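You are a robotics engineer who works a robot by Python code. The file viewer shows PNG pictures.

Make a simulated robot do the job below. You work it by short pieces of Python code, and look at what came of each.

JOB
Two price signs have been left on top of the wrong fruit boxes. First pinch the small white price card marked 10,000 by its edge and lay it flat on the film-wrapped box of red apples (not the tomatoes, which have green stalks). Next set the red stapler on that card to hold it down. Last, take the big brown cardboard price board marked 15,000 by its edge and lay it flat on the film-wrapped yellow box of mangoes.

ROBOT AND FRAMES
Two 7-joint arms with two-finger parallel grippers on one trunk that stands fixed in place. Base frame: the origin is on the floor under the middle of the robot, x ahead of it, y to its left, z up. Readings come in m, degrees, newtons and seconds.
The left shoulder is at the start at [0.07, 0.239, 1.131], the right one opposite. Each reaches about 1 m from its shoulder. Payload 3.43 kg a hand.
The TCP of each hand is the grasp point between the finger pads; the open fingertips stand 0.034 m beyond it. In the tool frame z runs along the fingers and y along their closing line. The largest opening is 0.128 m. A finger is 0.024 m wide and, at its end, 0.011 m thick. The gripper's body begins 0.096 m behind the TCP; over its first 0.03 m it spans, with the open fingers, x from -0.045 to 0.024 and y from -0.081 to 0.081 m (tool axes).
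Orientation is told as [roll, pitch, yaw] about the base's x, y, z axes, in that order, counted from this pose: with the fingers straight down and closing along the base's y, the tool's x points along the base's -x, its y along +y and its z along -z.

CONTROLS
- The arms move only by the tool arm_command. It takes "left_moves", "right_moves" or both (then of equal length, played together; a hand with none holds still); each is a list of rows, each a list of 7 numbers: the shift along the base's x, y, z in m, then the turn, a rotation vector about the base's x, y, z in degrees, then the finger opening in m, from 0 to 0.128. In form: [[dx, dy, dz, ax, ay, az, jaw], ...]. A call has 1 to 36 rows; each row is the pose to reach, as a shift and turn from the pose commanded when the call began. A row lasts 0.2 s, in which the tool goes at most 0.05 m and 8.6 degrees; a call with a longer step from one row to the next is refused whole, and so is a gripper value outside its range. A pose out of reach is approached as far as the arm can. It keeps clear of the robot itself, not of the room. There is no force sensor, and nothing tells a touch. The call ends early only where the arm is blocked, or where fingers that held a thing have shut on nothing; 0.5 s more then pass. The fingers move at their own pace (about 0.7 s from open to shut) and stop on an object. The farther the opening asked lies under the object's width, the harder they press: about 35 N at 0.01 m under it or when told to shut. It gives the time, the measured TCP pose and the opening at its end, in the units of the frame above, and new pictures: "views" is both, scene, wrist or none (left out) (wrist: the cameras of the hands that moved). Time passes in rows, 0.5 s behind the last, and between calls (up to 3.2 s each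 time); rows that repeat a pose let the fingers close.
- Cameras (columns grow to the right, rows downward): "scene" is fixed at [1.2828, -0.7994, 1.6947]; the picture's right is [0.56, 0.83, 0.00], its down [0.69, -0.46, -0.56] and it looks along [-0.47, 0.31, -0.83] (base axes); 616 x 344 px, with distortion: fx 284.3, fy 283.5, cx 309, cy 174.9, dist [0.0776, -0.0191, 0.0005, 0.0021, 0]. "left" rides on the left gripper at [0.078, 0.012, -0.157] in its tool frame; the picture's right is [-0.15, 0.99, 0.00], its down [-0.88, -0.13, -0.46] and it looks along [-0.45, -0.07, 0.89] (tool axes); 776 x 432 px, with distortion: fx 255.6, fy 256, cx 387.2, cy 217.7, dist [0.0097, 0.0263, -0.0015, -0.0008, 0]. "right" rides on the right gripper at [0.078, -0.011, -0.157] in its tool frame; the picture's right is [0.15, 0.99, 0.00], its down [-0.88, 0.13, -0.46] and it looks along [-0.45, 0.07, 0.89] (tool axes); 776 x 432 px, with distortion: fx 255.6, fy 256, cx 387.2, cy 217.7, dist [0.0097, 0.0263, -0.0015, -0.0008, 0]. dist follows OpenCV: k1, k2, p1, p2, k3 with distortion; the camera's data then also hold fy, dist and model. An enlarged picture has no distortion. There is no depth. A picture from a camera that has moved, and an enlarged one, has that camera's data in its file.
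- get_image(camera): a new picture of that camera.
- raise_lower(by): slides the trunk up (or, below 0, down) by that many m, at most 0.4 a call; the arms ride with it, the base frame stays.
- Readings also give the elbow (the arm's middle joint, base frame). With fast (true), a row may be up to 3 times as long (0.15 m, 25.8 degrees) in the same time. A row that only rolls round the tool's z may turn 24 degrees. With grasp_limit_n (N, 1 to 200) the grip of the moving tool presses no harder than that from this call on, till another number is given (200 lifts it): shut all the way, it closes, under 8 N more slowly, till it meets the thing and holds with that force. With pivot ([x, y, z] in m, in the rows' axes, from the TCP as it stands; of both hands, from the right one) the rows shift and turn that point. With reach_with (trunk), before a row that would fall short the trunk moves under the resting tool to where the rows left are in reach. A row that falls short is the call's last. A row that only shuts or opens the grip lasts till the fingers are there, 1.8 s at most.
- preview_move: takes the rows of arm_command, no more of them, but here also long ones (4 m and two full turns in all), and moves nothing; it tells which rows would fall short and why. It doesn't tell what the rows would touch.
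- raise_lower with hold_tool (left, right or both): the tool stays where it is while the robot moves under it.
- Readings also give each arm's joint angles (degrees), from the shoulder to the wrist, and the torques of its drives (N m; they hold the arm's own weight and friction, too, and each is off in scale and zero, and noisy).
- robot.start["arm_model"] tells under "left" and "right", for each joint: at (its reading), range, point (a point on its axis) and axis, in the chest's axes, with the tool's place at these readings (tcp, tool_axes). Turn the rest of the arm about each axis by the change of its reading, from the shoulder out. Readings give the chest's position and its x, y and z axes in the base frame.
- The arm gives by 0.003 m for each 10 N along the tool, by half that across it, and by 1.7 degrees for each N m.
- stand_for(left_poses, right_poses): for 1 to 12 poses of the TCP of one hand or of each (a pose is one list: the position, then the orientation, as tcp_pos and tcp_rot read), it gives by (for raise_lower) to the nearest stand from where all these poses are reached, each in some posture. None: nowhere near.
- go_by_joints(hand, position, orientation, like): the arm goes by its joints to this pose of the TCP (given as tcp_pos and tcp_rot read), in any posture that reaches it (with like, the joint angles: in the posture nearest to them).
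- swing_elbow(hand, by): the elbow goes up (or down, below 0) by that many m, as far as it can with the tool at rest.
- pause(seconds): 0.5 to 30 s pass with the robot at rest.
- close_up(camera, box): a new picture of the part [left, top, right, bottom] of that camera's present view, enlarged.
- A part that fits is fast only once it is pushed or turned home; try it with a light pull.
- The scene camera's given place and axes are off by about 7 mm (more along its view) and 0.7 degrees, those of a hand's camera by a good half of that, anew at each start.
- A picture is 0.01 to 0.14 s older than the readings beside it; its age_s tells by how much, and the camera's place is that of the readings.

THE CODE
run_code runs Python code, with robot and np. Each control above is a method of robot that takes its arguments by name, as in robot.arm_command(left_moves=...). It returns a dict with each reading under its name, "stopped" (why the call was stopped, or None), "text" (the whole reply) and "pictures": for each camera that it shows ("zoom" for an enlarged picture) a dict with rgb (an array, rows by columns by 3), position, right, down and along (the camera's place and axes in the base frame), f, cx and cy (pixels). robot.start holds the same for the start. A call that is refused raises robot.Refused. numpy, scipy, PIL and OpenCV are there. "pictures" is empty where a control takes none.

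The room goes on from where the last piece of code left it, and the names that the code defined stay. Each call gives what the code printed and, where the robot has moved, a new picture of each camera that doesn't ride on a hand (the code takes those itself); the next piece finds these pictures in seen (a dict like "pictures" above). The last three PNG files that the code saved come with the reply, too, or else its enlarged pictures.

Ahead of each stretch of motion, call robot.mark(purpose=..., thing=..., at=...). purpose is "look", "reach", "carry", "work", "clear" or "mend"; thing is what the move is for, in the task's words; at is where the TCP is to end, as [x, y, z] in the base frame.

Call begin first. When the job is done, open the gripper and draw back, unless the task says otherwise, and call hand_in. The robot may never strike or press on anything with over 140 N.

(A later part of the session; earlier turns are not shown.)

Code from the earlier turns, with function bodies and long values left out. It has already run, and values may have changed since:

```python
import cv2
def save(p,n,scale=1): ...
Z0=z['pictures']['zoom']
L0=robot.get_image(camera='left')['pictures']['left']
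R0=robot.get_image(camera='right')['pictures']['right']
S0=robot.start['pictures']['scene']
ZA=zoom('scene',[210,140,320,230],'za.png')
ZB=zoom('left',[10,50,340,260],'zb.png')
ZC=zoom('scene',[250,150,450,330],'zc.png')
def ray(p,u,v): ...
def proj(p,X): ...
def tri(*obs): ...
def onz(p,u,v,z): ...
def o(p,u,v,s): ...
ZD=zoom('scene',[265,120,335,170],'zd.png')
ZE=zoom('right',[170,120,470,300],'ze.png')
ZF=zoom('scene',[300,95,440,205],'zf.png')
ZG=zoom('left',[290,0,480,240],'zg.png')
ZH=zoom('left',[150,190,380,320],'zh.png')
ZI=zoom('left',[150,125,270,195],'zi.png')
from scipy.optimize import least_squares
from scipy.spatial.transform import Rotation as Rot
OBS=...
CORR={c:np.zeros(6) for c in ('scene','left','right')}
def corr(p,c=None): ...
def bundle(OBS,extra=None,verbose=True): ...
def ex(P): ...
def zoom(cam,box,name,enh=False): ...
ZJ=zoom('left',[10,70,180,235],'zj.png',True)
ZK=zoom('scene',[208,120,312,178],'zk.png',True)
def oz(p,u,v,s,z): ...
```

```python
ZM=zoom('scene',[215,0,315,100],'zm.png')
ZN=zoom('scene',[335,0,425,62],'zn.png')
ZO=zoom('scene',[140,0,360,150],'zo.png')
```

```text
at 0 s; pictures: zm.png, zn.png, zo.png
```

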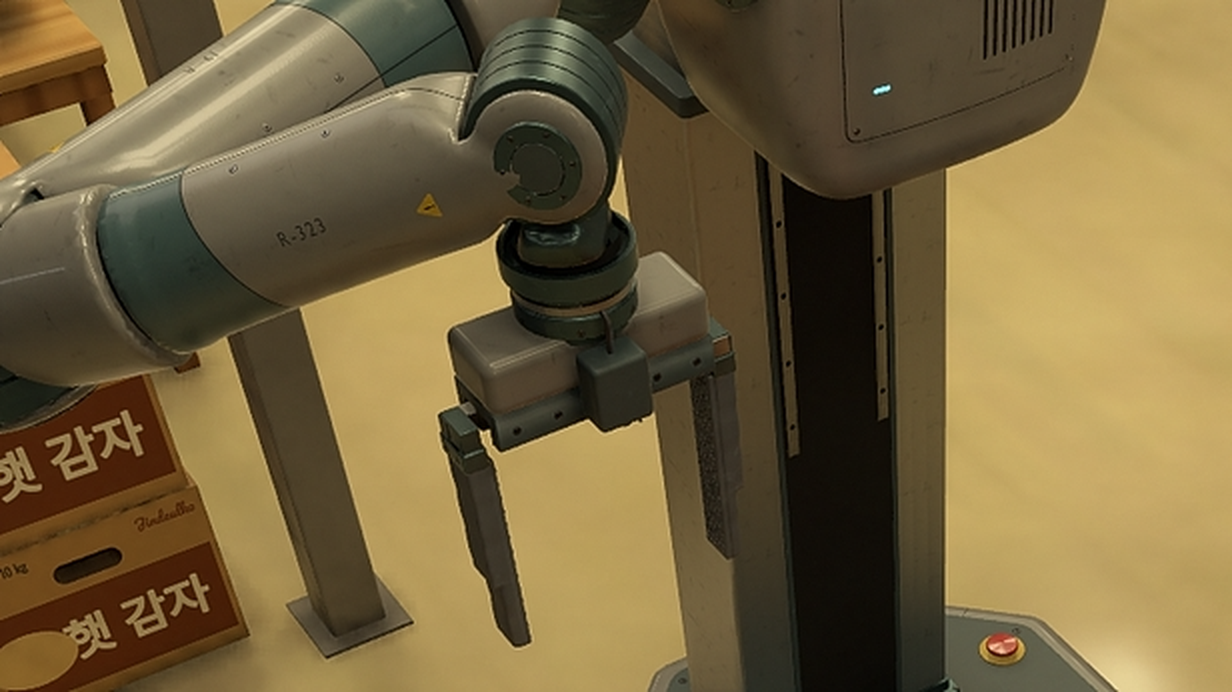

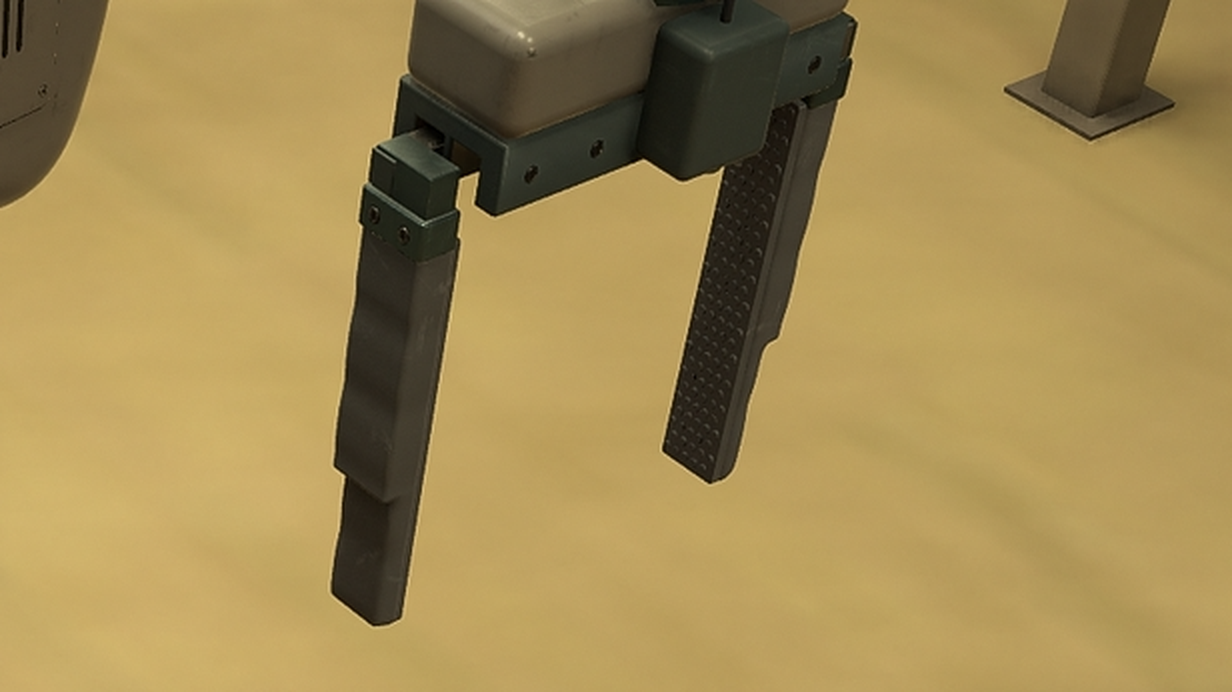

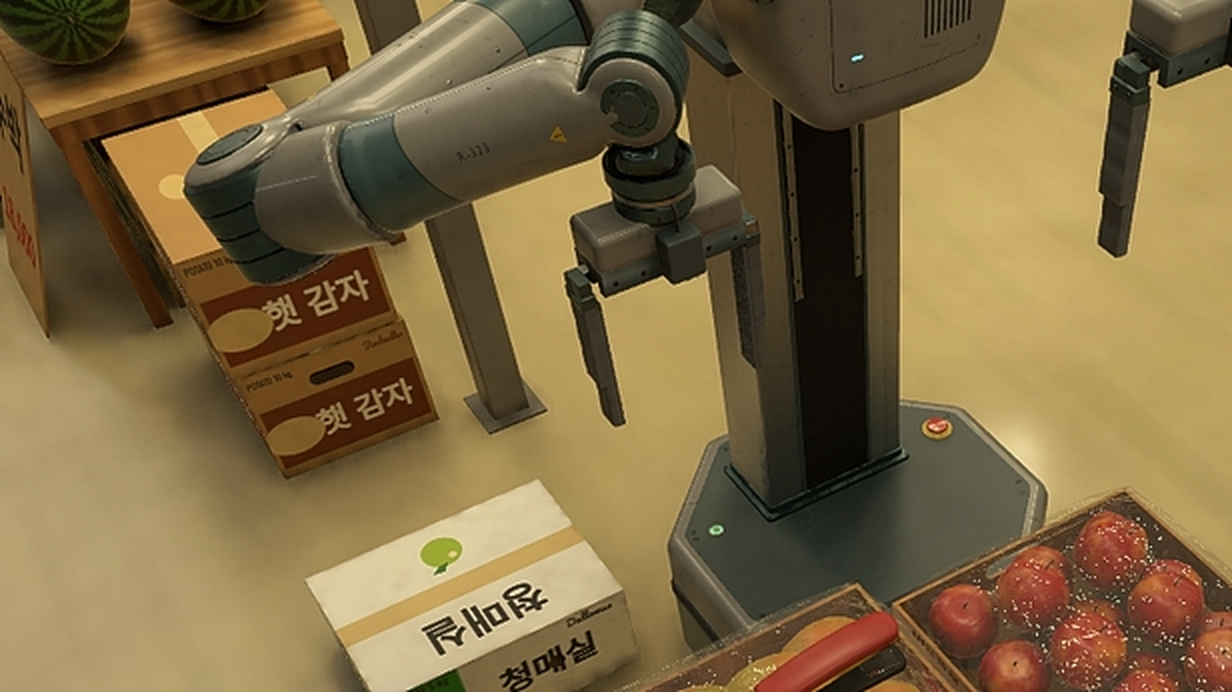

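```python
def onplane(p,u,v,s,ax,val):
    p,u,v=o(corr(p),u,v,s);oo,d=ray(p,u,v);return oo+d*(val-oo[ax])/d[ax]
t=np.array(robot.start['left_tcp_pos'])
print('left rail',[onplane(ZN,*uv,2,0,t[0]+0.023)-t for uv in [(495,215),(506,150),(857,20),(530,50)]])
print('left finger',[onplane(ZN,*uv,2,0,t[0]+0.012)-t for uv in [(375,625),(402,618),(385,500),(420,490),(417,262),(458,245),(710,483)]])
t=np.array(robot.start['right_tcp_pos'])
print('right rail',[onplane(ZM,*uv,2,0,t[0]+0.023)-t for uv in [(503,450),(713,370),(485,372),(705,288)]])
print('post',oz(ZO,505,418,2,0.0),'plum',oz(ZO,540,482,2,0.17),oz(ZO,305,578,2,0.17),'potato',oz(ZO,438,418,2,0),oz(ZO,288,477,2,0))
print('column',oz(ZO,772,518,2,0.25),oz(ZO,908,457,2,0.25))
AM=robot.start['arm_model']
R_0=np.diag([-1.,1,-1])
def rpy2R(r): return Rot.from_euler('xyz',r,degrees=True).as_matrix()@R_0
def R2rpy(R): return Rot.from_matrix(R@R_0.T).as_euler('xyz',degrees=True)
def fk(hand,q,chest,axes=None):
    m=AM[hand];R=np.eye(3);t=np.zeros(3);pts=[]
    for i in range(7):
        p=np.array(m['point'][i]);a=np.array(m['axis'][i]);a=a/np.linalg.norm(a)
        pts.append(R@p+t)
        Ri=Rot.from_rotvec(a*np.radians(q[i]-m['at'][i])).as_matrix()
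        t=t+R@(p-Ri@p);R=R@Ri
    A=np.array(robot.start['chest axes'] if axes is None else axes).T
    return A@(R@np.array(m['tcp'])+t)+chest,A@R@np.array(m['tool_axes']).T,np.array(pts)@A.T+chest
C0=np.array(robot.start['chest position'])
print(fk('right',robot.start['right_joint angles'],C0))
def side(yaw,pitch,up=1):
    y,p=np.radians([yaw,pitch])
    z=np.array([np.cos(p)*np.cos(y),np.cos(p)*np.sin(y),-np.sin(p)])
    yy=up*np.array([np.sin(p)*np.cos(y),np.sin(p)*np.sin(y),np.cos(p)])
    return np.stack([np.cross(yy,z),yy,z],1)
def ik(hand,pos,R,chest,q0,w=0.0003):
    lo,hi=np.array(AM[hand]['range']).T
    q0=np.array(q0,float)
    def r(q):
        p,Rq,_=fk(hand,q,chest)
        return np.concatenate([(p-pos)*10,Rot.from_matrix(Rq@R.T).as_rotvec()*3,w*(q-q0)])
    s=least_squares(r,np.clip(q0,lo+2.1,hi-2.1),bounds=(lo+2,hi-2))
    return s.x,np.linalg.norm(s.fun[:3])/10,np.degrees(np.linalg.norm(s.fun[3:6])/3)
print(side(0,0,1),side(0,0,-1))
```

```text
left rail [array([ 0.023 , -0.0658,  0.095 ]), array([ 0.023 , -0.0657,  0.1125]), array([0.023 , 0.0651, 0.111 ]), array([ 0.023 , -0.0629,  0.1378])]
left finger [array([ 0.012 , -0.0774, -0.0327]), array([ 0.012 , -0.0663, -0.0344]), array([ 0.012 , -0.081 ,  0.0101]), array([ 0.012 , -0.0672,  0.0085]), array([ 0.012 , -0.0821,  0.082 ]), array([ 0.012 , -0.0673,  0.0822]), array([ 0.012 ,  0.0618, -0.0343])]
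right rail [array([ 0.023 , -0.0624,  0.0948]), array([0.023 , 0.062 , 0.0938]), array([ 0.023 , -0.0635,  0.1392]), array([0.023 , 0.0623, 0.1399])]
post [-0.8162 -0.275  -0.    ] plum [-0.4287 -0.3474  0.17  ] [-0.4388 -0.7421  0.17  ] potato [-0.8878 -0.3798  0.    ] [-0.8916 -0.6716  0.    ]
column [-0.0689 -0.1152  0.25  ] [-0.0645  0.131   0.25  ]
(array([ 0.3747, -0.4123,  0.9573]), array([[-1.    ,  0.    ,  0.0021],
       [-0.0001,  1.    , -0.0022],
       [-0.0021, -0.0022, -1.    ]]), array([[ 0.069 , -0.1629,  1.1304],
       [ 0.069 , -0.2391,  1.1305],
       [ 0.0896, -0.3645,  1.1112],
       [ 0.1684, -0.6536,  1.0768],
       [ 0.2518, -0.5895,  1.117 ],
       [ 0.3742, -0.4118,  1.1933],
       [ 0.3742, -0.4119,  1.1383]]))
[[-0.  0.  1.]
 [ 1.  0.  0.]
 [ 0.  1. -0.]] [[ 0. -0.  1.]
 [-1. -0.  0.]
 [ 0. -1. -0.]]
at 0 s; pictures: none, as the robot has not moved
```

```python
from scipy.spatial.transform import Slerp
def follow(hand,q,p0,R0_,p1,R1,chest,n=12):
    sl=Slerp([0,1],Rot.from_matrix([R0_,R1]));we=0;wr=0
    for s in np.linspace(0,1,n+1)[1:]:
        q,e,er=ik(hand,np.array(p0)*(1-s)+np.array(p1)*s,sl(s).as_matrix(),chest,q);we=max(we,e);wr=max(wr,er)
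    return q,we,wr
np.set_printoptions(precision=3,suppress=True,linewidth=160)
for up in (1,-1):
    ch=C0+[0,0,-0.2]
    q=np.array(robot.start['right_joint angles']);p=np.array(robot.start['right_tcp_pos'])-[0,0,.2];R=R_0
    for n,p1,R1 in [('pre',[.56,-.76,.77],side(40,10,up)),('grasp',[.63,-.71,.752],side(40,10,up)),('lift',[.55,-.6,.85],side(30,10,up)),('over',[.48,-.1,.8],side(0,10,up)),('place',[.46,-.06,.65],side(0,10,up)),
       ('back',[.42,-.1,.8],side(0,20,up)),('stapler',[.615,-.42,.79],side(0,90,up)),('st place',[.55,-.06,.69],side(-40,90,up)),('b pre',[.75,-.45,.85],side(0,15,up)),('board',[.84,-.45,.8],side(0,15,up)),('b place',[.42,-.52,.75],side(0,5,up))]:
        q,e,er=follow('right',q,p,R,p1,R1,ch);p,R=p1,R1
        print(up,n,q.round(0),round(e,4),round(er,1),'elbow',fk('right',q,ch)[2][3])
```

```text
1 pre [ 35.  73. -22.  35. 151. -86.  -2.] 0.0004 0.1 elbow [ 0.171 -0.646  0.838]
1 grasp [ 40.  68. -25.  40. 146. -77.   0.] 0.0 0.0 elbow [ 0.204 -0.631  0.817]
1 lift [-36.  72.  48.  98. 137. -41.  31.] 0.0 0.0 elbow [ 0.022 -0.654  0.83 ]
1 over [  2. -17. -36. 142. -48. -70.  99.] 0.1013 8.1 elbow [ 0.108 -0.095  0.527]
1 place [  37.   23.  -94.  139.  -48. -111.  163.] 0.0552 6.4 elbow [ 0.314 -0.375  0.605]
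1 back [  21.  -12.  -57.  142.  -60. -113.  107.] 0.0868 11.7 elbow [ 0.237 -0.124  0.552]
1 stapler [  84.  -18.   65.   92.  -84. -113.   19.] 0.1 17.9 elbow [ 0.485 -0.136  0.898]
1 st place [  86.  -21.   21.    4.  -22. -113.  149.] 0.1678 23.1 elbow [ 0.474 -0.096  0.932]
1 b pre [ 90.  31.  46.   4.  15. -63.  26.] 0.2171 31.9 elbow [ 0.425 -0.477  0.956]
1 board [ 84.  24.  54.   4.  14. -44.  20.] 0.1903 24.7 elbow [ 0.449 -0.439  0.907]
1 b place [  35.   54.  101.    4.   45. -109.  -26.] 0.2681 38.6 elbow [ 0.195 -0.603  0.741]
-1 pre [ 168.  112. -145.   66.  136.  -71. -167.] 0.053 7.0 elbow [ 0.065 -0.643  0.785]
-1 grasp [ 168.  116. -145.   79.  128.  -61. -159.] 0.0921 9.8 elbow [ 0.059 -0.631  0.754]
-1 lift [ 144.  108. -133.   98.  136.  -42. -149.] 0.0825 8.7 elbow [ 0.023 -0.654  0.828]
-1 over [  39.   13.  -69.  142.  -43. -113.  -41.] 0.1013 8.1 elbow [ 0.343 -0.303  0.606]
-1 place [  37.   23.  -94.  139.  -48. -111.  -17.] 0.0553 6.4 elbow [ 0.315 -0.375  0.605]
-1 back [  21.  -12.  -57.  142.  -60. -113.  -73.] 0.0869 11.8 elbow [ 0.237 -0.124  0.552]
-1 stapler [  84.  -18.   65.   92.  -84. -113. -161.] 0.1008 17.9 elbow [ 0.485 -0.136  0.898]
-1 st place [  86.  -21.   21.    4.  -23. -113.  -31.] 0.1678 23.1 elbow [ 0.474 -0.096  0.932]
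-1 b pre [  90.   31.   45.    4.   15.  -63. -154.] 0.2171 31.9 elbow [ 0.425 -0.477  0.956]
-1 board [  83.   24.   54.    4.   15.  -44. -160.] 0.1902 24.7 elbow [ 0.449 -0.439  0.907]
-1 b place [   4.    6.   68.  138.   68.  -84. -122.] 0.2073 28.7 elbow [ 0.113 -0.317  0.51 ]
at 0 s; pictures: none, as the robot has not moved
```

```python
import time
_M={h:(np.array(AM[h]['point']),np.array([np.array(a)/np.linalg.norm(a) for a in AM[h]['axis']]),np.array(AM[h]['at']),np.array(AM[h]['tcp']),np.array(AM[h]['tool_axes']).T) for h in AM}
_K={h:[np.array([[0,-a[2],a[1]],[a[2],0,-a[0]],[-a[1],a[0],0]]) for a in _M[h][1]] for h in AM}
_K2={h:[k@k for k in _K[h]] for h in AM}
_A=np.array(robot.start['chest axes']).T;I3=np.eye(3)
def fk(hand,q,chest):
    Pp,Ax,at,tcp,ta=_M[hand];R=I3;t=np.zeros(3);pts=[];d=np.radians(np.array(q)-at);s=np.sin(d);c=1-np.cos(d)
    for i in range(7):
        p=Pp[i];w=R@p+t;pts.append(w)
        R=R@(I3+s[i]*_K[hand][i]+c[i]*_K2[hand][i]);t=w-R@p
    return _A@(R@tcp+t)+chest,_A@R@ta,np.array(pts)@_A.T+chest
def ik(hand,pos,R,chest,q0,w=0.0003,m=2):
    lo,hi=np.array(AM[hand]['range']).T
    q0=np.array(q0,float)
    def r(q):
        p,Rq,_=fk(hand,q,chest)
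        return np.concatenate([(p-pos)*10,cv2.Rodrigues(Rq@R.T)[0][:,0]*3,w*(q-q0)])
    s=least_squares(r,np.clip(q0,lo+m+.1,hi-m-.1),bounds=(lo+m,hi-m),max_nfev=40)
    return s.x,np.linalg.norm(s.fun[:3])/10,np.degrees(np.linalg.norm(s.fun[3:6])/3)
t0=time.time()
for dz in (-0.1,0,0.1):
  for yaw in (40,20,0,-20,-40):
    ch=C0+[0,0,dz]
    q,e,er=ik('right',np.array([.47,-.07,.655]),side(yaw,10,1),ch,[0,10,-40,100,120,-60,0],w=0.0005)
    print(dz,yaw,q.round(0),round(e,4),round(er,1),fk('right',q,ch)[2][3])
print(time.time()-t0)
for yaw in (40,20,0,-20,-40):
    print(yaw,robot.stand_for(right_poses=[[.47,-.07,.655]+list(R2rpy(side(yaw,10,1)))])['text'])
for yaw in (30,40,45,50,55):
    print('card',yaw,robot.stand_for(right_poses=[[.625,-.712,.752]+list(R2rpy(side(yaw,10,1)))])['text'])
```

```text
-0.1 40 [-19.  -7.   2. 128.  55. -54.  33.] 0.0 0.0 [-0.035 -0.19   0.617]
-0.1 20 [-26. -21.  -1. 130.  38. -39.  33.] 0.0001 0.0 [-0.078 -0.085  0.657]
-0.1 0 [-22.  -2. -30. 126. 126.  36. -51.] 0.0001 0.0 [-0.064 -0.206  0.623]
-0.1 -20 [-26. -21. -26. 118.  93.  37. -33.] 0.0 0.0 [-0.075 -0.072  0.662]
-0.1 -40 [-15. -21. -34. 107.  81.  68. -20.] 0.0001 0.0 [-0.008 -0.069  0.644]
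0 40 [-20.   3.  -6. 112.  70. -36.  18.] 0.0 0.0 [-0.044 -0.256  0.716]
0 20 [-16.  18. -34. 114. 127.  21. -30.] 0.0001 0.0 [-0.017 -0.354  0.725]
0 0 [-26. -11. -17. 110. 107.  13. -33.] 0.0 0.0 [-0.089 -0.145  0.742]
0 -20 [-25. -20. -19. 103.  74.  33.  -6.] 0.0 0.0 [-0.069 -0.079  0.756]
0 -40 [-15. -21. -27.  92.  74.  64.  -2.] 0.0001 0.0 [-0.007 -0.072  0.742]
0.1 40 [-15.  11. -16.  93. 106. -23. -15.] 0.0 0.0 [-0.011 -0.31   0.814]
0.1 20 [-22.  -7.  -6.  94. 106. -15. -28.] 0.0 0.0 [-0.059 -0.187  0.824]
0.1 0 [-18.   1. -28.  91.  76.  29.  13.] 0.0001 0.0 [-0.037 -0.229  0.814]
0.1 -20 [-17. -11. -26.  84.  71.  47.  13.] 0.0001 0.0 [-0.022 -0.145  0.821]
0.1 -40 [-10. -20. -23.  72.  70.  67.  16.] 0.0001 0.0 [ 0.028 -0.081  0.833]
0.23106670379638672
40 by: 0.0
20 by: 0.0
0 by: -0.1
-20 by: 0.0
-40 by: 0.0
card 30 by: -0.3
card 40 by: -0.3
card 45 by: None
card 50 by: None
card 55 by: None
at 0 s; pictures: scene
```

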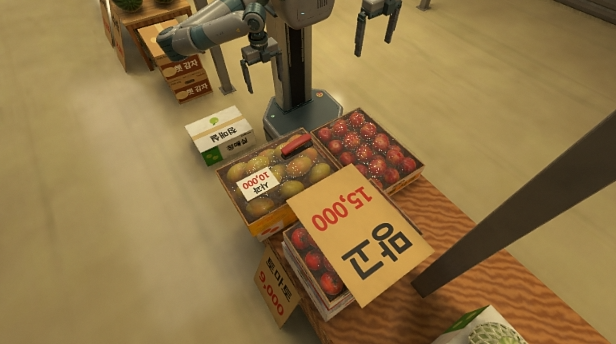

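```python
for q4 in (2,10,20,30,40,50,60):
    pts=fk('right',[0,0,0,q4,0,0,0],C0)[2];print(q4,round(np.linalg.norm(pts[5]-pts[1]),3),end='; ')
print()
CMD={h:[np.array(robot.start[h+'_tcp_pos']),rpy2R(robot.start[h+'_tcp_rot']),0.128] for h in ('left','right')}
def row(h,p,R,j):
    p0,Rc,_=CMD[h]
    return [float(v) for v in np.array(p)-p0]+[float(v) for v in Rot.from_matrix(R@Rc.T).as_rotvec(degrees=True)]+[float(j)]
for dz in (0.15,0.2,0.25,0.3):
  for yaw in (30,40,45):
    R=side(yaw,10,1);g=np.array([.63,-.712,.752+dz])
    r=robot.preview_move(right_moves=[row('right',g-0.08*R[:,2],R,.03),row('right',g,R,.03)])
    print(dz,yaw,r['text'])
print(r.keys())
```

```text
2 0.766; 10 0.768; 20 0.765; 30 0.756; 40 0.742; 50 0.722; 60 0.697; 
0.15 30 right hand would fall short: row 1, 2 (row 1: joint 3, 5 at its end (1 is at the shoulder); short by 0.058 m and 14.0 degrees; another posture of the arm reaches the last pose; with reach_with the robot looks for a place from which the rows are in reach)
0.15 40 every row is in reach
0.15 45 right hand would fall short: row 1, 2 (row 1: the arm is stretched; short by 0.023 m and 5.0 degrees; the last pose is in reach with the trunk moved by -0.05 m; with reach_with the robot looks for a place from which the rows are in reach)
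0.2 30 right hand would fall short: row 1, 2 (row 1: joint 3, 5 at its end (1 is at the shoulder); short by 0.037 m and 9.0 degrees; another posture of the arm reaches the last pose; with reach_with the robot looks for a place from which the rows are in reach)
0.2 40 every row is in reach
0.2 45 right hand would fall short: row 1 (row 1: the arm is stretched; short by 0.013 m and 3.0 degrees; another posture of the arm reaches the last pose; with reach_with the robot looks for a place from which the rows are in reach)
0.25 30 right hand would fall short: row 1, 2 (row 1: joint 3, 5 at its end (1 is at the shoulder); short by 0.016 m and 4.0 degrees; another posture of the arm reaches the last pose; with reach_with the robot looks for a place from which the rows are in reach)
0.25 40 every row is in reach
0.25 45 right hand would fall short: row 1 (row 1: the arm is stretched; short by 0.006 m and 1.0 degrees; another posture of the arm reaches the last pose; with reach_with the robot looks for a place from which the rows are in reach)
0.3 30 right hand would fall short: row 2 (row 2: joint 3, 5 at its end (1 is at the shoulder); short by 0.071 m and 0.0 degrees; another posture of the arm reaches the last pose; with reach_with the robot looks for a place from which the rows are in reach)
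0.3 40 every row is in reach
0.3 45 every row is in reach
dict_keys(['stopped', 'text', 'every row is in reach', 'pictures'])
at 0 s; pictures: scene
```

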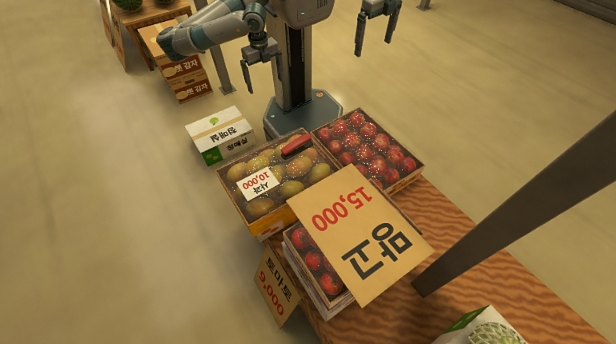

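```python
def prev(wps,h='right'):
    return robot.preview_move(**{h+'_moves':[row(h,p,R,.03) for p,R in wps]})['text']
for dz in (0.2,0.25):
 for yaw in (36,40):
  for pl,py in (([.47,-.07,.65],0),([.47,-.09,.65],20),([.52,-.18,.65],35)):
    R=side(yaw,0,1);g=np.array([.628,-.712,.748+dz]);Rp=side(py,8,1);pl=np.array(pl)
    w=[(g-0.07*R[:,2],R),(g,R),(pl+[0,0,.15],Rp),(pl,Rp),(pl-0.06*Rp[:,2],Rp),(pl+[0,-.1,.2],side(10,45,1)),([.615,-.42,.87],side(90,90,1)),([.615,-.42,.79],side(90,90,1)),([.615,-.42,.84],side(90,90,1)),([.55,-.08,.8],side(90,90,1)),([.55,-.08,.68],side(90,90,1)),([.55,-.08,.8],side(90,90,1)),
       ([.74,-.45,.84],side(0,15,1)),([.84,-.45,.8],side(0,15,1)),([.84,-.45,.86],side(0,5,1)),([.43,-.52,.83],side(0,0,1)),([.43,-.52,.75],side(0,0,1)),([.35,-.52,.75],side(0,0,1))]
    print(dz,yaw,py,prev(w))
print(prev([([.45,.3,1.12],R_0)],'left'))
print(prev([([.5,.25,1.12],rpy2R([0,0,30]))],'left'))
```

```text
0.2 36 0 right hand would fall short: row 1, 2, 3, 4, 5, 6, 7, 8, 9, 10, 11, 12, 13 (row 1: joint 3, 5 at its end (1 is at the shoulder); short by 0.09 m and 23.0 degrees; another posture of the arm reaches the last pose; with reach_with the robot looks for a place from which the rows are in reach)
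0.2 36 20 right hand would fall short: row 1, 2, 3, 4, 5, 6, 7, 10, 11, 12, 13, 14, 15, 16, 17, 18 (row 1: joint 3, 5 at its end (1 is at the shoulder); short by 0.09 m and 23.0 degrees; another posture of the arm reaches the last pose; with reach_with the robot looks for a place from which the rows are in reach)
0.2 36 35 right hand would fall short: row 1, 2, 3, 4, 5, 6, 7, 8, 9, 10, 11, 12, 13 (row 1: joint 3, 5 at its end (1 is at the shoulder); short by 0.09 m and 23.0 degrees; another posture of the arm reaches the last pose; with reach_with the robot looks for a place from which the rows are in reach)
0.2 40 0 right hand would fall short: row 1, 2, 3, 4, 5, 6, 7, 8, 9, 10, 11, 12, 13 (row 1: joint 5 at its end (1 is at the shoulder); short by 0.115 m and 29.0 degrees; another posture of the arm reaches the last pose; with reach_with the robot looks for a place from which the rows are in reach)
0.2 40 20 right hand would fall short: row 1, 2, 3, 4, 5, 6, 7, 10, 11, 12, 13, 14, 15, 16, 17, 18 (row 1: joint 5 at its end (1 is at the shoulder); short by 0.115 m and 29.0 degrees; another posture of the arm reaches the last pose; with reach_with the robot looks for a place from which the rows are in reach)
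0.2 40 35 right hand would fall short: row 1, 2, 3, 4, 5, 6, 7, 8, 9, 10, 11, 12, 13 (row 1: joint 5 at its end (1 is at the shoulder); short by 0.115 m and 29.0 degrees; another posture of the arm reaches the last pose; with reach_with the robot looks for a place from which the rows are in reach)
0.25 36 0 right hand would fall short: row 1, 2, 3, 4, 5, 6, 7, 8, 9, 10, 11, 12, 13 (row 1: joint 3, 5 at its end (1 is at the shoulder); short by 0.075 m and 20.0 degrees; another posture of the arm reaches the last pose; with reach_with the robot looks for a place from which the rows are in reach)
0.25 36 20 right hand would fall short: row 1, 2, 3, 4, 5, 6, 7, 8, 9, 10, 11, 12, 13 (row 1: joint 3, 5 at its end (1 is at the shoulder); short by 0.075 m and 20.0 degrees; another posture of the arm reaches the last pose; with reach_with the robot looks for a place from which the rows are in reach)
0.25 36 35 right hand would fall short: row 1, 2, 3, 4, 5, 6, 7, 8, 9, 10, 11, 12, 13 (row 1: joint 3, 5 at its end (1 is at the shoulder); short by 0.075 m and 20.0 degrees; another posture of the arm reaches the last pose; with reach_with the robot looks for a place from which the rows are in reach)
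0.25 40 0 right hand would fall short: row 1, 2, 3, 4, 5, 6, 7, 8, 9, 10, 11, 12, 13 (row 1: joint 3, 5 at its end (1 is at the shoulder); short by 0.089 m and 23.0 degrees; another posture of the arm reaches the last pose; with reach_with the robot looks for a place from which the rows are in reach)
0.25 40 20 right hand would fall short: row 1, 2, 3, 4, 5, 6, 7, 8, 9, 10, 11, 12, 13 (row 1: joint 3, 5 at its end (1 is at the shoulder); short by 0.089 m and 23.0 degrees; another posture of the arm reaches the last pose; with reach_with the robot looks for a place from which the rows are in reach)
0.25 40 35 right hand would fall short: row 1, 2, 3, 4, 5, 6, 7, 8, 9, 10, 11, 12, 13 (row 1: joint 3, 5 at its end (1 is at the shoulder); short by 0.089 m and 23.0 degrees; another posture of the arm reaches the last pose; with reach_with the robot looks for a place from which the rows are in reach)
every row is in reach
every row is in reach
at 0 s; pictures: scene
```

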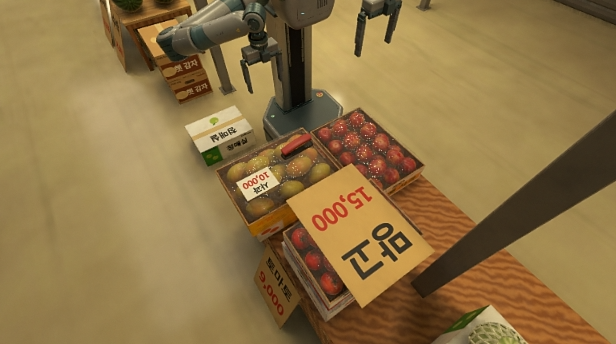

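```python
R=side(38,0,1);g=np.array([.628,-.712,.948]);pre=g-0.07*R[:,2]
for via,vy,vp in [([.55,-.45,.93],40,20),([.5,-.45,.93],60,30),([.55,-.5,.95],30,0),([.6,-.5,.95],10,20),([.5,-.55,.85],40,30),([.5,-.6,1.05],40,40),([.45,-.6,.95],20,50),([.6,-.6,.95],0,30),([.45,-.7,.9],0,40),([.55,-.8,.95],0,30)]:
    out=[]
    for pp in (0,-10,-25):
        out.append(prev([(via,side(vy,vp,1)),(pre,R),(g,R),(g,side(38,pp,1))])[:62])
    print(via,vy,vp,out)
for q3 in (-10,-30,-50):
  for q5 in (90,120):
    q,e,er=ik('right',pre,R,C0,[20,60,q3,35,q5,-85,40],w=0.0005);print(q.round(0),e.round(4),fk('right',q,C0)[2][[3,5]].tolist())
```

```text
[0.55, -0.45, 0.93] 40 20 ['right hand would fall short: row 2, 3, 4 (row 2: joint 3, 5 at', 'right hand would fall short: row 2, 3, 4 (row 2: joint 3, 5 at', 'right hand would fall short: row 2, 3, 4 (row 2: joint 3, 5 at']
[0.5, -0.45, 0.93] 60 30 ['right hand would fall short: row 2, 3, 4 (row 2: joint 3, 5 at', 'right hand would fall short: row 2, 3, 4 (row 2: joint 3, 5 at', 'right hand would fall short: row 2, 3, 4 (row 2: joint 3, 5 at']
[0.55, -0.5, 0.95] 30 0 ['right hand would fall short: row 1, 2, 3, 4 (row 1: joint 3, 5', 'right hand would fall short: row 1, 2, 3, 4 (row 1: joint 3, 5', 'right hand would fall short: row 1, 2, 3, 4 (row 1: joint 3, 5']
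[0.6, -0.5, 0.95] 10 20 ['every row is in reach', 'every row is in reach', 'every row is in reach']
[0.5, -0.55, 0.85] 40 30 ['right hand would fall short: row 2, 3, 4 (row 2: joint 3, 5 at', 'right hand would fall short: row 2, 3, 4 (row 2: joint 3, 5 at', 'right hand would fall short: row 2, 3, 4 (row 2: joint 3, 5 at']
[0.5, -0.6, 1.05] 40 40 ['right hand would fall short: row 2, 3, 4 (row 2: joint 3, 5 at', 'right hand would fall short: row 2, 3, 4 (row 2: joint 3, 5 at', 'right hand would fall short: row 2, 3, 4 (row 2: joint 3, 5 at']
[0.45, -0.6, 0.95] 20 50 ['right hand would fall short: row 2, 3, 4 (row 2: joint 3, 5 at', 'right hand would fall short: row 2, 3, 4 (row 2: joint 3, 5 at', 'right hand would fall short: row 2, 3, 4 (row 2: joint 3, 5 at']
[0.6, -0.6, 0.95] 0 30 ['right hand would fall short: row 2, 3, 4 (row 2: joint 1 at it', 'right hand would fall short: row 2, 3, 4 (row 2: joint 1 at it', 'right hand would fall short: row 2, 3, 4 (row 2: joint 1 at it']
[0.45, -0.7, 0.9] 0 40 ['right hand would fall short: row 2, 3, 4 (row 2: joint 3, 5 at', 'right hand would fall short: row 2, 3, 4 (row 2: joint 3, 5 at', 'right hand would fall short: row 2, 3, 4 (row 2: joint 3, 5 at']
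[0.55, -0.8, 0.95] 0 30 ['right hand would fall short: row 2, 3, 4 (row 2: joint 3, 5 at', 'right hand would fall short: row 2, 3, 4 (row 2: joint 3, 5 at', 'right hand would fall short: row 2, 3, 4 (row 2: joint 3, 5 at']
[ 34.  59.  21.  30. 117. -94.   1.] 0.0 [[0.21299858027815197, -0.6111452203125113, 0.9710061575728057], [0.3868202856405486, -0.9003180066794144, 0.9480158249582092]]
[ 32.  62.   9.  30. 131. -91.  -1.] 0.0 [[0.2015341331609816, -0.6192675217808946, 0.9805010011224271], [0.3868079556852765, -0.9003042787702187, 0.9480114349638918]]
[ 33.  61.  13.  30. 126. -92.  -0.] 0.0 [[0.20563146236964527, -0.6162679319651119, 0.9766549776361582], [0.3868461252822804, -0.9003530979106348, 0.948011947753101]]
[ 32.  64.  -0.  30. 140. -89.  -3.] 0.0 [[0.19597614145330988, -0.6240700742353189, 0.9881358751873327], [0.38683498694478174, -0.9003420566329796, 0.9480061368350295]]
[ 32.  63.   5.  30. 135. -90.  -2.] 0.0 [[0.1989903330556449, -0.6215384606783259, 0.984090568853717], [0.3868757752675227, -0.9003944140903883, 0.9480062400893395]]
[ 32.  66. -10.  30. 150. -87.  -6.] 0.0 [[0.19140865753463931, -0.6289032745542339, 0.9976025432581765], [0.3868631841985302, -0.900382366953854, 0.948000154524572]]
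at 0 s; pictures: scene
```

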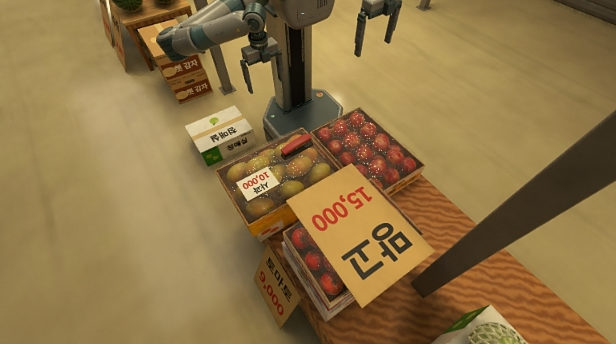

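```python
def full(via,vy,vp,up,pl,py,dz=0.2,yaw=38,sy=90):
    R=side(yaw,0,up);g=np.array([.628,-.712,.748+dz]);Rp=side(py,8,up);pl=np.array(pl);Rs=side(sy,90,up)
    return [(via,side(vy,vp,up)),(g-0.07*R[:,2],R),(g,R),(pl+[0,0,.15],Rp),(pl,Rp),(pl-0.06*Rp[:,2],Rp),(pl+[0,-.1,.2],side(10,45,up)),([.615,-.42,.87],Rs),([.615,-.42,.79],Rs),([.615,-.42,.84],Rs),([.55,-.08,.8],Rs),([.55,-.08,.68],Rs),([.55,-.08,.8],Rs),
       ([.74,-.45,.84],side(0,15,up)),([.84,-.45,.8],side(0,15,up)),([.84,-.45,.86],side(0,5,up)),([.43,-.52,.83],side(0,0,up)),([.43,-.52,.75],side(0,0,up)),([.35,-.52,.75],side(0,0,up))]
for up in (1,-1):
  for pl,py in (([.47,-.07,.65],-15),([.47,-.07,.65],0),([.47,-.09,.65],20),([.52,-.18,.65],35)):
    print(up,py,prev(full([.6,-.5,.95],10,20,up,pl,py))[:190])
import itertools
for up in (1,-1):
  R=side(38,0,up);g=np.array([.628,-.712,.948]);pre=g-0.07*R[:,2]
  for vx,vyy in ((.55,-.5),(.6,-.5),(.65,-.5),(.6,-.55),(.65,-.6)):
    s=''
    for vy in (0,10,20,30):
      for vp in (0,10,20,35):
        t=prev([([vx,vyy,.95],side(vy,vp,up)),(pre,R),(g,R)])
        s+=('ok' if t.startswith('every') else t.split('(row ')[1].split(' at its')[0].replace('joint ','').replace(' ','')[:8]).ljust(9)
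      s+='| '
    print(up,vx,vyy,s)
```

```text
1 -15 right hand would fall short: row 7, 8, 9, 10, 11, 12, 13, 14, 15, 16, 17 (row 7: joint 4 at its end (1 is at the shoulder); short by 0.086 m and 18.0 degrees; another posture of the arm reac
1 0 right hand would fall short: row 7, 8, 9, 10, 11, 12, 13, 14 (row 7: joint 4 at its end (1 is at the shoulder); short by 0.093 m and 18.0 degrees; another posture of the arm reaches the last
1 20 right hand would fall short: row 7, 8, 9, 10, 11, 12, 13, 14 (row 7: joint 4 at its end (1 is at the shoulder); short by 0.099 m and 19.0 degrees; another posture of the arm reaches the last
1 35 right hand would fall short: row 7, 8, 9, 10, 11, 12, 13, 14 (row 7: joint 3, 5 at its end (1 is at the shoulder); short by 0.057 m and 13.0 degrees; another posture of the arm reaches the l
-1 -15 right hand would fall short: row 4, 5, 7, 8, 9, 10, 11, 12, 13, 14 (row 4: joint 6, 7 at its end (1 is at the shoulder); short by 0.101 m and 10.0 degrees; another posture of the arm reaches
-1 0 right hand would fall short: row 4, 7, 8, 9, 10, 11, 12, 13, 14 (row 4: joint 6, 7 at its end (1 is at the shoulder); short by 0.025 m and 2.0 degrees; another posture of the arm reaches the
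-1 20 right hand would fall short: row 7, 8, 9, 10, 11, 12, 13, 14 (row 7: joint 4 at its end (1 is at the shoulder); short by 0.098 m and 20.0 degrees; another posture of the arm reaches the last
-1 35 right hand would fall short: row 7, 8, 9, 10, 11, 12, 13, 14 (row 7: joint 3, 5 at its end (1 is at the shoulder); short by 0.054 m and 12.0 degrees; another posture of the arm reaches the l
1 0.55 -0.5 1:3,7    1:3,7    ok       ok       | ok       ok       ok       ok       | 1:3,5    2:3,5    ok       2:3,5    | 1:3,5    2:3,5    2:3,5    2:3,5    | 
1 0.6 -0.5 1:3,7    1:3,7    1:7      ok       | ok       1:3,7    ok       2:3,5    | 1:3,5    1:3,5    ok       2:3,5    | 1:3,5    1:3,5    2:3,5    2:3,5    | 
1 0.65 -0.5 1:7      ok       2:1      ok       | ok       1:7      ok       ok       | 1:5      ok       ok       ok       | 1:5      ok       ok       ok       | 
1 0.6 -0.55 1:3,7    1:3,7    ok       2:1      | ok       ok       ok       2:3,5    | 1:3,5    1:3,5    2:3,5    2:3,5    | 1:3,5    1:3,5    2:3,5    2:5      | 
1 0.65 -0.6 ok       1:3,7    ok       2:3,5    | 1:3,5    1:3,5    2:thearm 2:5      | 1:3,5    1:5      ok       ok       | 1:5      ok       ok       ok       | 
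-1 0.55 -0.5 1:4      1:4      1:4      ok       | 1:4      1:4      1:4      ok       | 1:4      1:4      ok       2:1      | 1:4      1:4      ok       2:3,7    | 
-1 0.6 -0.5 1:4      ok       ok       ok       | 1:4      ok       ok       2:3,5,7  | 1:4      ok       ok       2:5,7    | 1:4      ok       ok       2:5,7    | 
-1 0.65 -0.5 ok       ok       ok       2:3,5    | ok       ok       2:thearm 2:3,5,7  | ok       ok       ok       2:5      | ok       1:thearm 2:7      2:7      | 
-1 0.6 -0.55 1:4      ok       ok       ok       | 1:4      ok       ok       2:3,5,7  | ok       ok       ok       2:5,7    | ok       ok       ok       2:5,7    | 
-1 0.65 -0.6 ok       ok       ok       2:5      | ok       ok       2:thearm 2:5      | ok       ok       2:7      2:7      | ok       ok       2:7      2:7      |
at 0 s; pictures: scene
```

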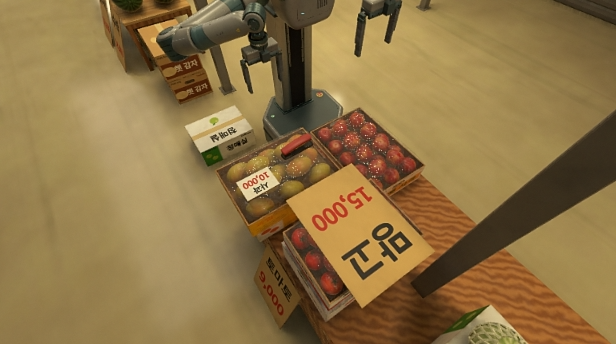

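```python
np.set_printoptions(precision=4,suppress=True,linewidth=170)
LAST={}
def show(r):
    LAST.update(r)
    print('t',r['time'],'stopped',r['stopped'])
    for k in ('right_tcp_pos','right_tcp_rot','right_opening','right_joint angles','right_joint torques','right_elbow','left_tcp_pos','chest position'): print(' ',k,r.get(k))
def sync(r):
    for h in ('left','right'):
        CMD[h][0]=np.array(r[h+'_tcp_pos']);CMD[h][1]=rpy2R(r[h+'_tcp_rot'])
Rc=side(38,0,1);gc=np.array([.628,-.712,.748])
p1=gc-0.10*Rc[:,2]+[0,0,.25]
q1,e,er=ik('right',p1,Rc,C0,[25,55,35,35,100,-95,5],w=0.0005);print(q1.round(0),e)
q0=np.array(robot.start['right_joint angles'])
for s in np.linspace(0,1,6): print(fk('right',q0*(1-s)+q1*s,C0)[0])
robot.mark(purpose='reach',thing='small white price card marked 10,000',at=gc.tolist())
r=robot.go_by_joints(hand='right',position=p1.tolist(),orientation=R2rpy(Rc).tolist(),like=q1.tolist());show(r)
if np.linalg.norm(np.array(r['right_tcp_pos'])-p1)<0.008:
    r=robot.raise_lower(by=-0.2);show(r)
sync(r)
R1=robot.get_image(camera='right')['pictures']['right'];R1['cam']='right';save(R1,'r1.png',1.5)
L1=robot.get_image(camera='left')['pictures']['left'];L1['cam']='left';save(L1,'l1.png',1.5)
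```

```text
[  37.   59.   35.   33.  104. -100.    8.] 1.9717579433325398e-05
[ 0.3747 -0.4123  0.9573]
[ 0.4669 -0.457   1.0143]
[ 0.5274 -0.5296  1.0639]
[ 0.5561 -0.6196  1.085 ]
[ 0.5598 -0.7084  1.0635]
[ 0.5492 -0.7735  0.998 ]
t 4.3 stopped None
  right_tcp_pos [0.5522, -0.7762, 0.9958]
  right_tcp_rot [90.0, 0.1, -51.8]
  right_opening 0.1279
  right_joint angles [28.8, 69.6, -0.9, 33.9, 146.1, -89.1, 0.2]
  right_joint torques [11.65, 24.97, 4.84, 5.68, 1.01, 0.17, -0.04]
  right_elbow [0.1732, -0.6396, 1.0147]
  left_tcp_pos [0.6097, -0.0785, 1.1168]
  chest position [0.0038, -0.0034, 1.1303]
t 7.3 stopped None
  right_tcp_pos [0.5499, -0.7761, 0.7971]
  right_tcp_rot [90.0, -0.1, -52.0]
  right_opening 0.1279
  right_joint angles [28.4, 70.0, -1.4, 34.3, 147.0, -88.6, 0.3]
  right_joint torques [11.89, 24.19, 5.05, 5.31, 1.03, 0.07, -0.09]
  right_elbow [0.1679, -0.6408, 0.815]
  left_tcp_pos [0.6077, -0.0777, 0.9176]
  chest position [0.0038, -0.0023, 0.9294]
at 7 s; pictures: scene, r1.png, l1.png
```

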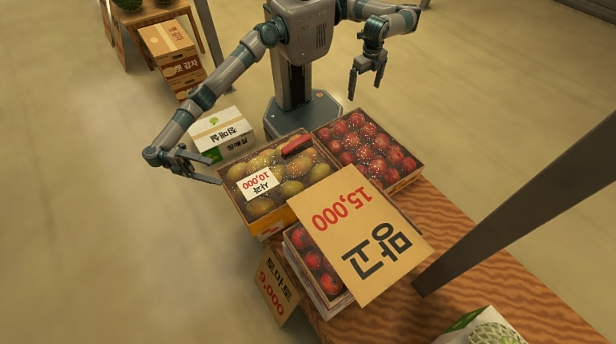

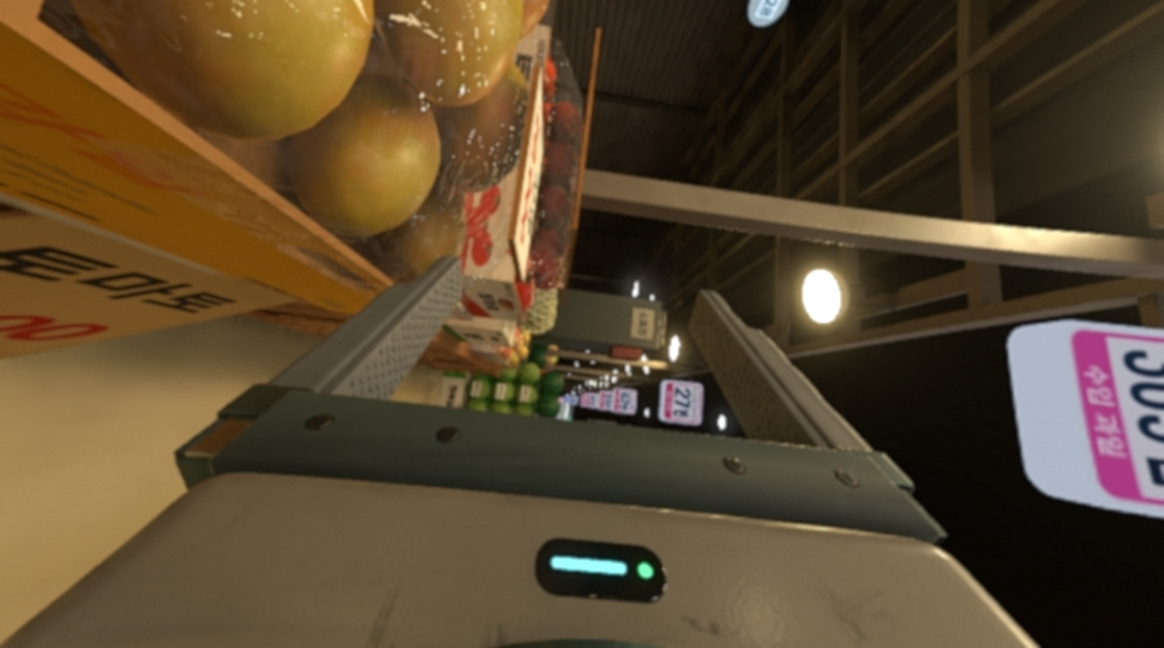

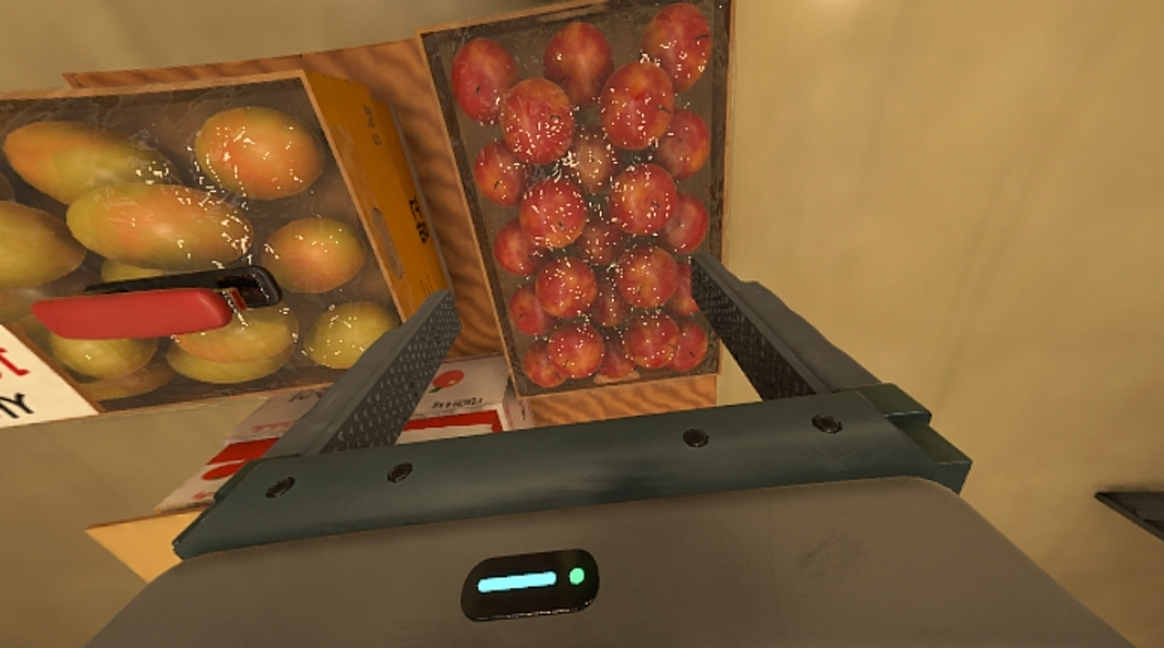

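```python
def upright(p,name,scale=1.5,enh=False):
    # turn picture so that world up is up (camera right is up)
    q=dict(p);H,W=p['rgb'].shape[:2]
    q['rgb']=np.ascontiguousarray(np.rot90(p['rgb']))
    q['right']=np.array(p['down']);q['down']=-np.array(p['right']);q['cx']=p['cy'];q['cy']=W-1-p['cx']
    s=dict(q)
    if enh:
        lab=cv2.cvtColor(q['rgb'],cv2.COLOR_RGB2LAB);lab[...,0]=cv2.createCLAHE(2.5,(4,4)).apply(lab[...,0]);s['rgb']=cv2.cvtColor(lab,cv2.COLOR_LAB2RGB)
    save(s,name,scale);return q
def cu(cam,box):
    p=robot.close_up(camera=cam,box=box)['pictures']['zoom'];p['cam']=cam;return p
U1=upright(cu('right',[230,0,420,215]),'u1.png',2)
U2=upright(cu('right',[240,105,390,205]),'u2.png',2,True)
U3=upright(cu('right',[290,10,420,110]),'u3.png',2,True)
```

```text
at 7 s; pictures: u1.png, u2.png, u3.png
```

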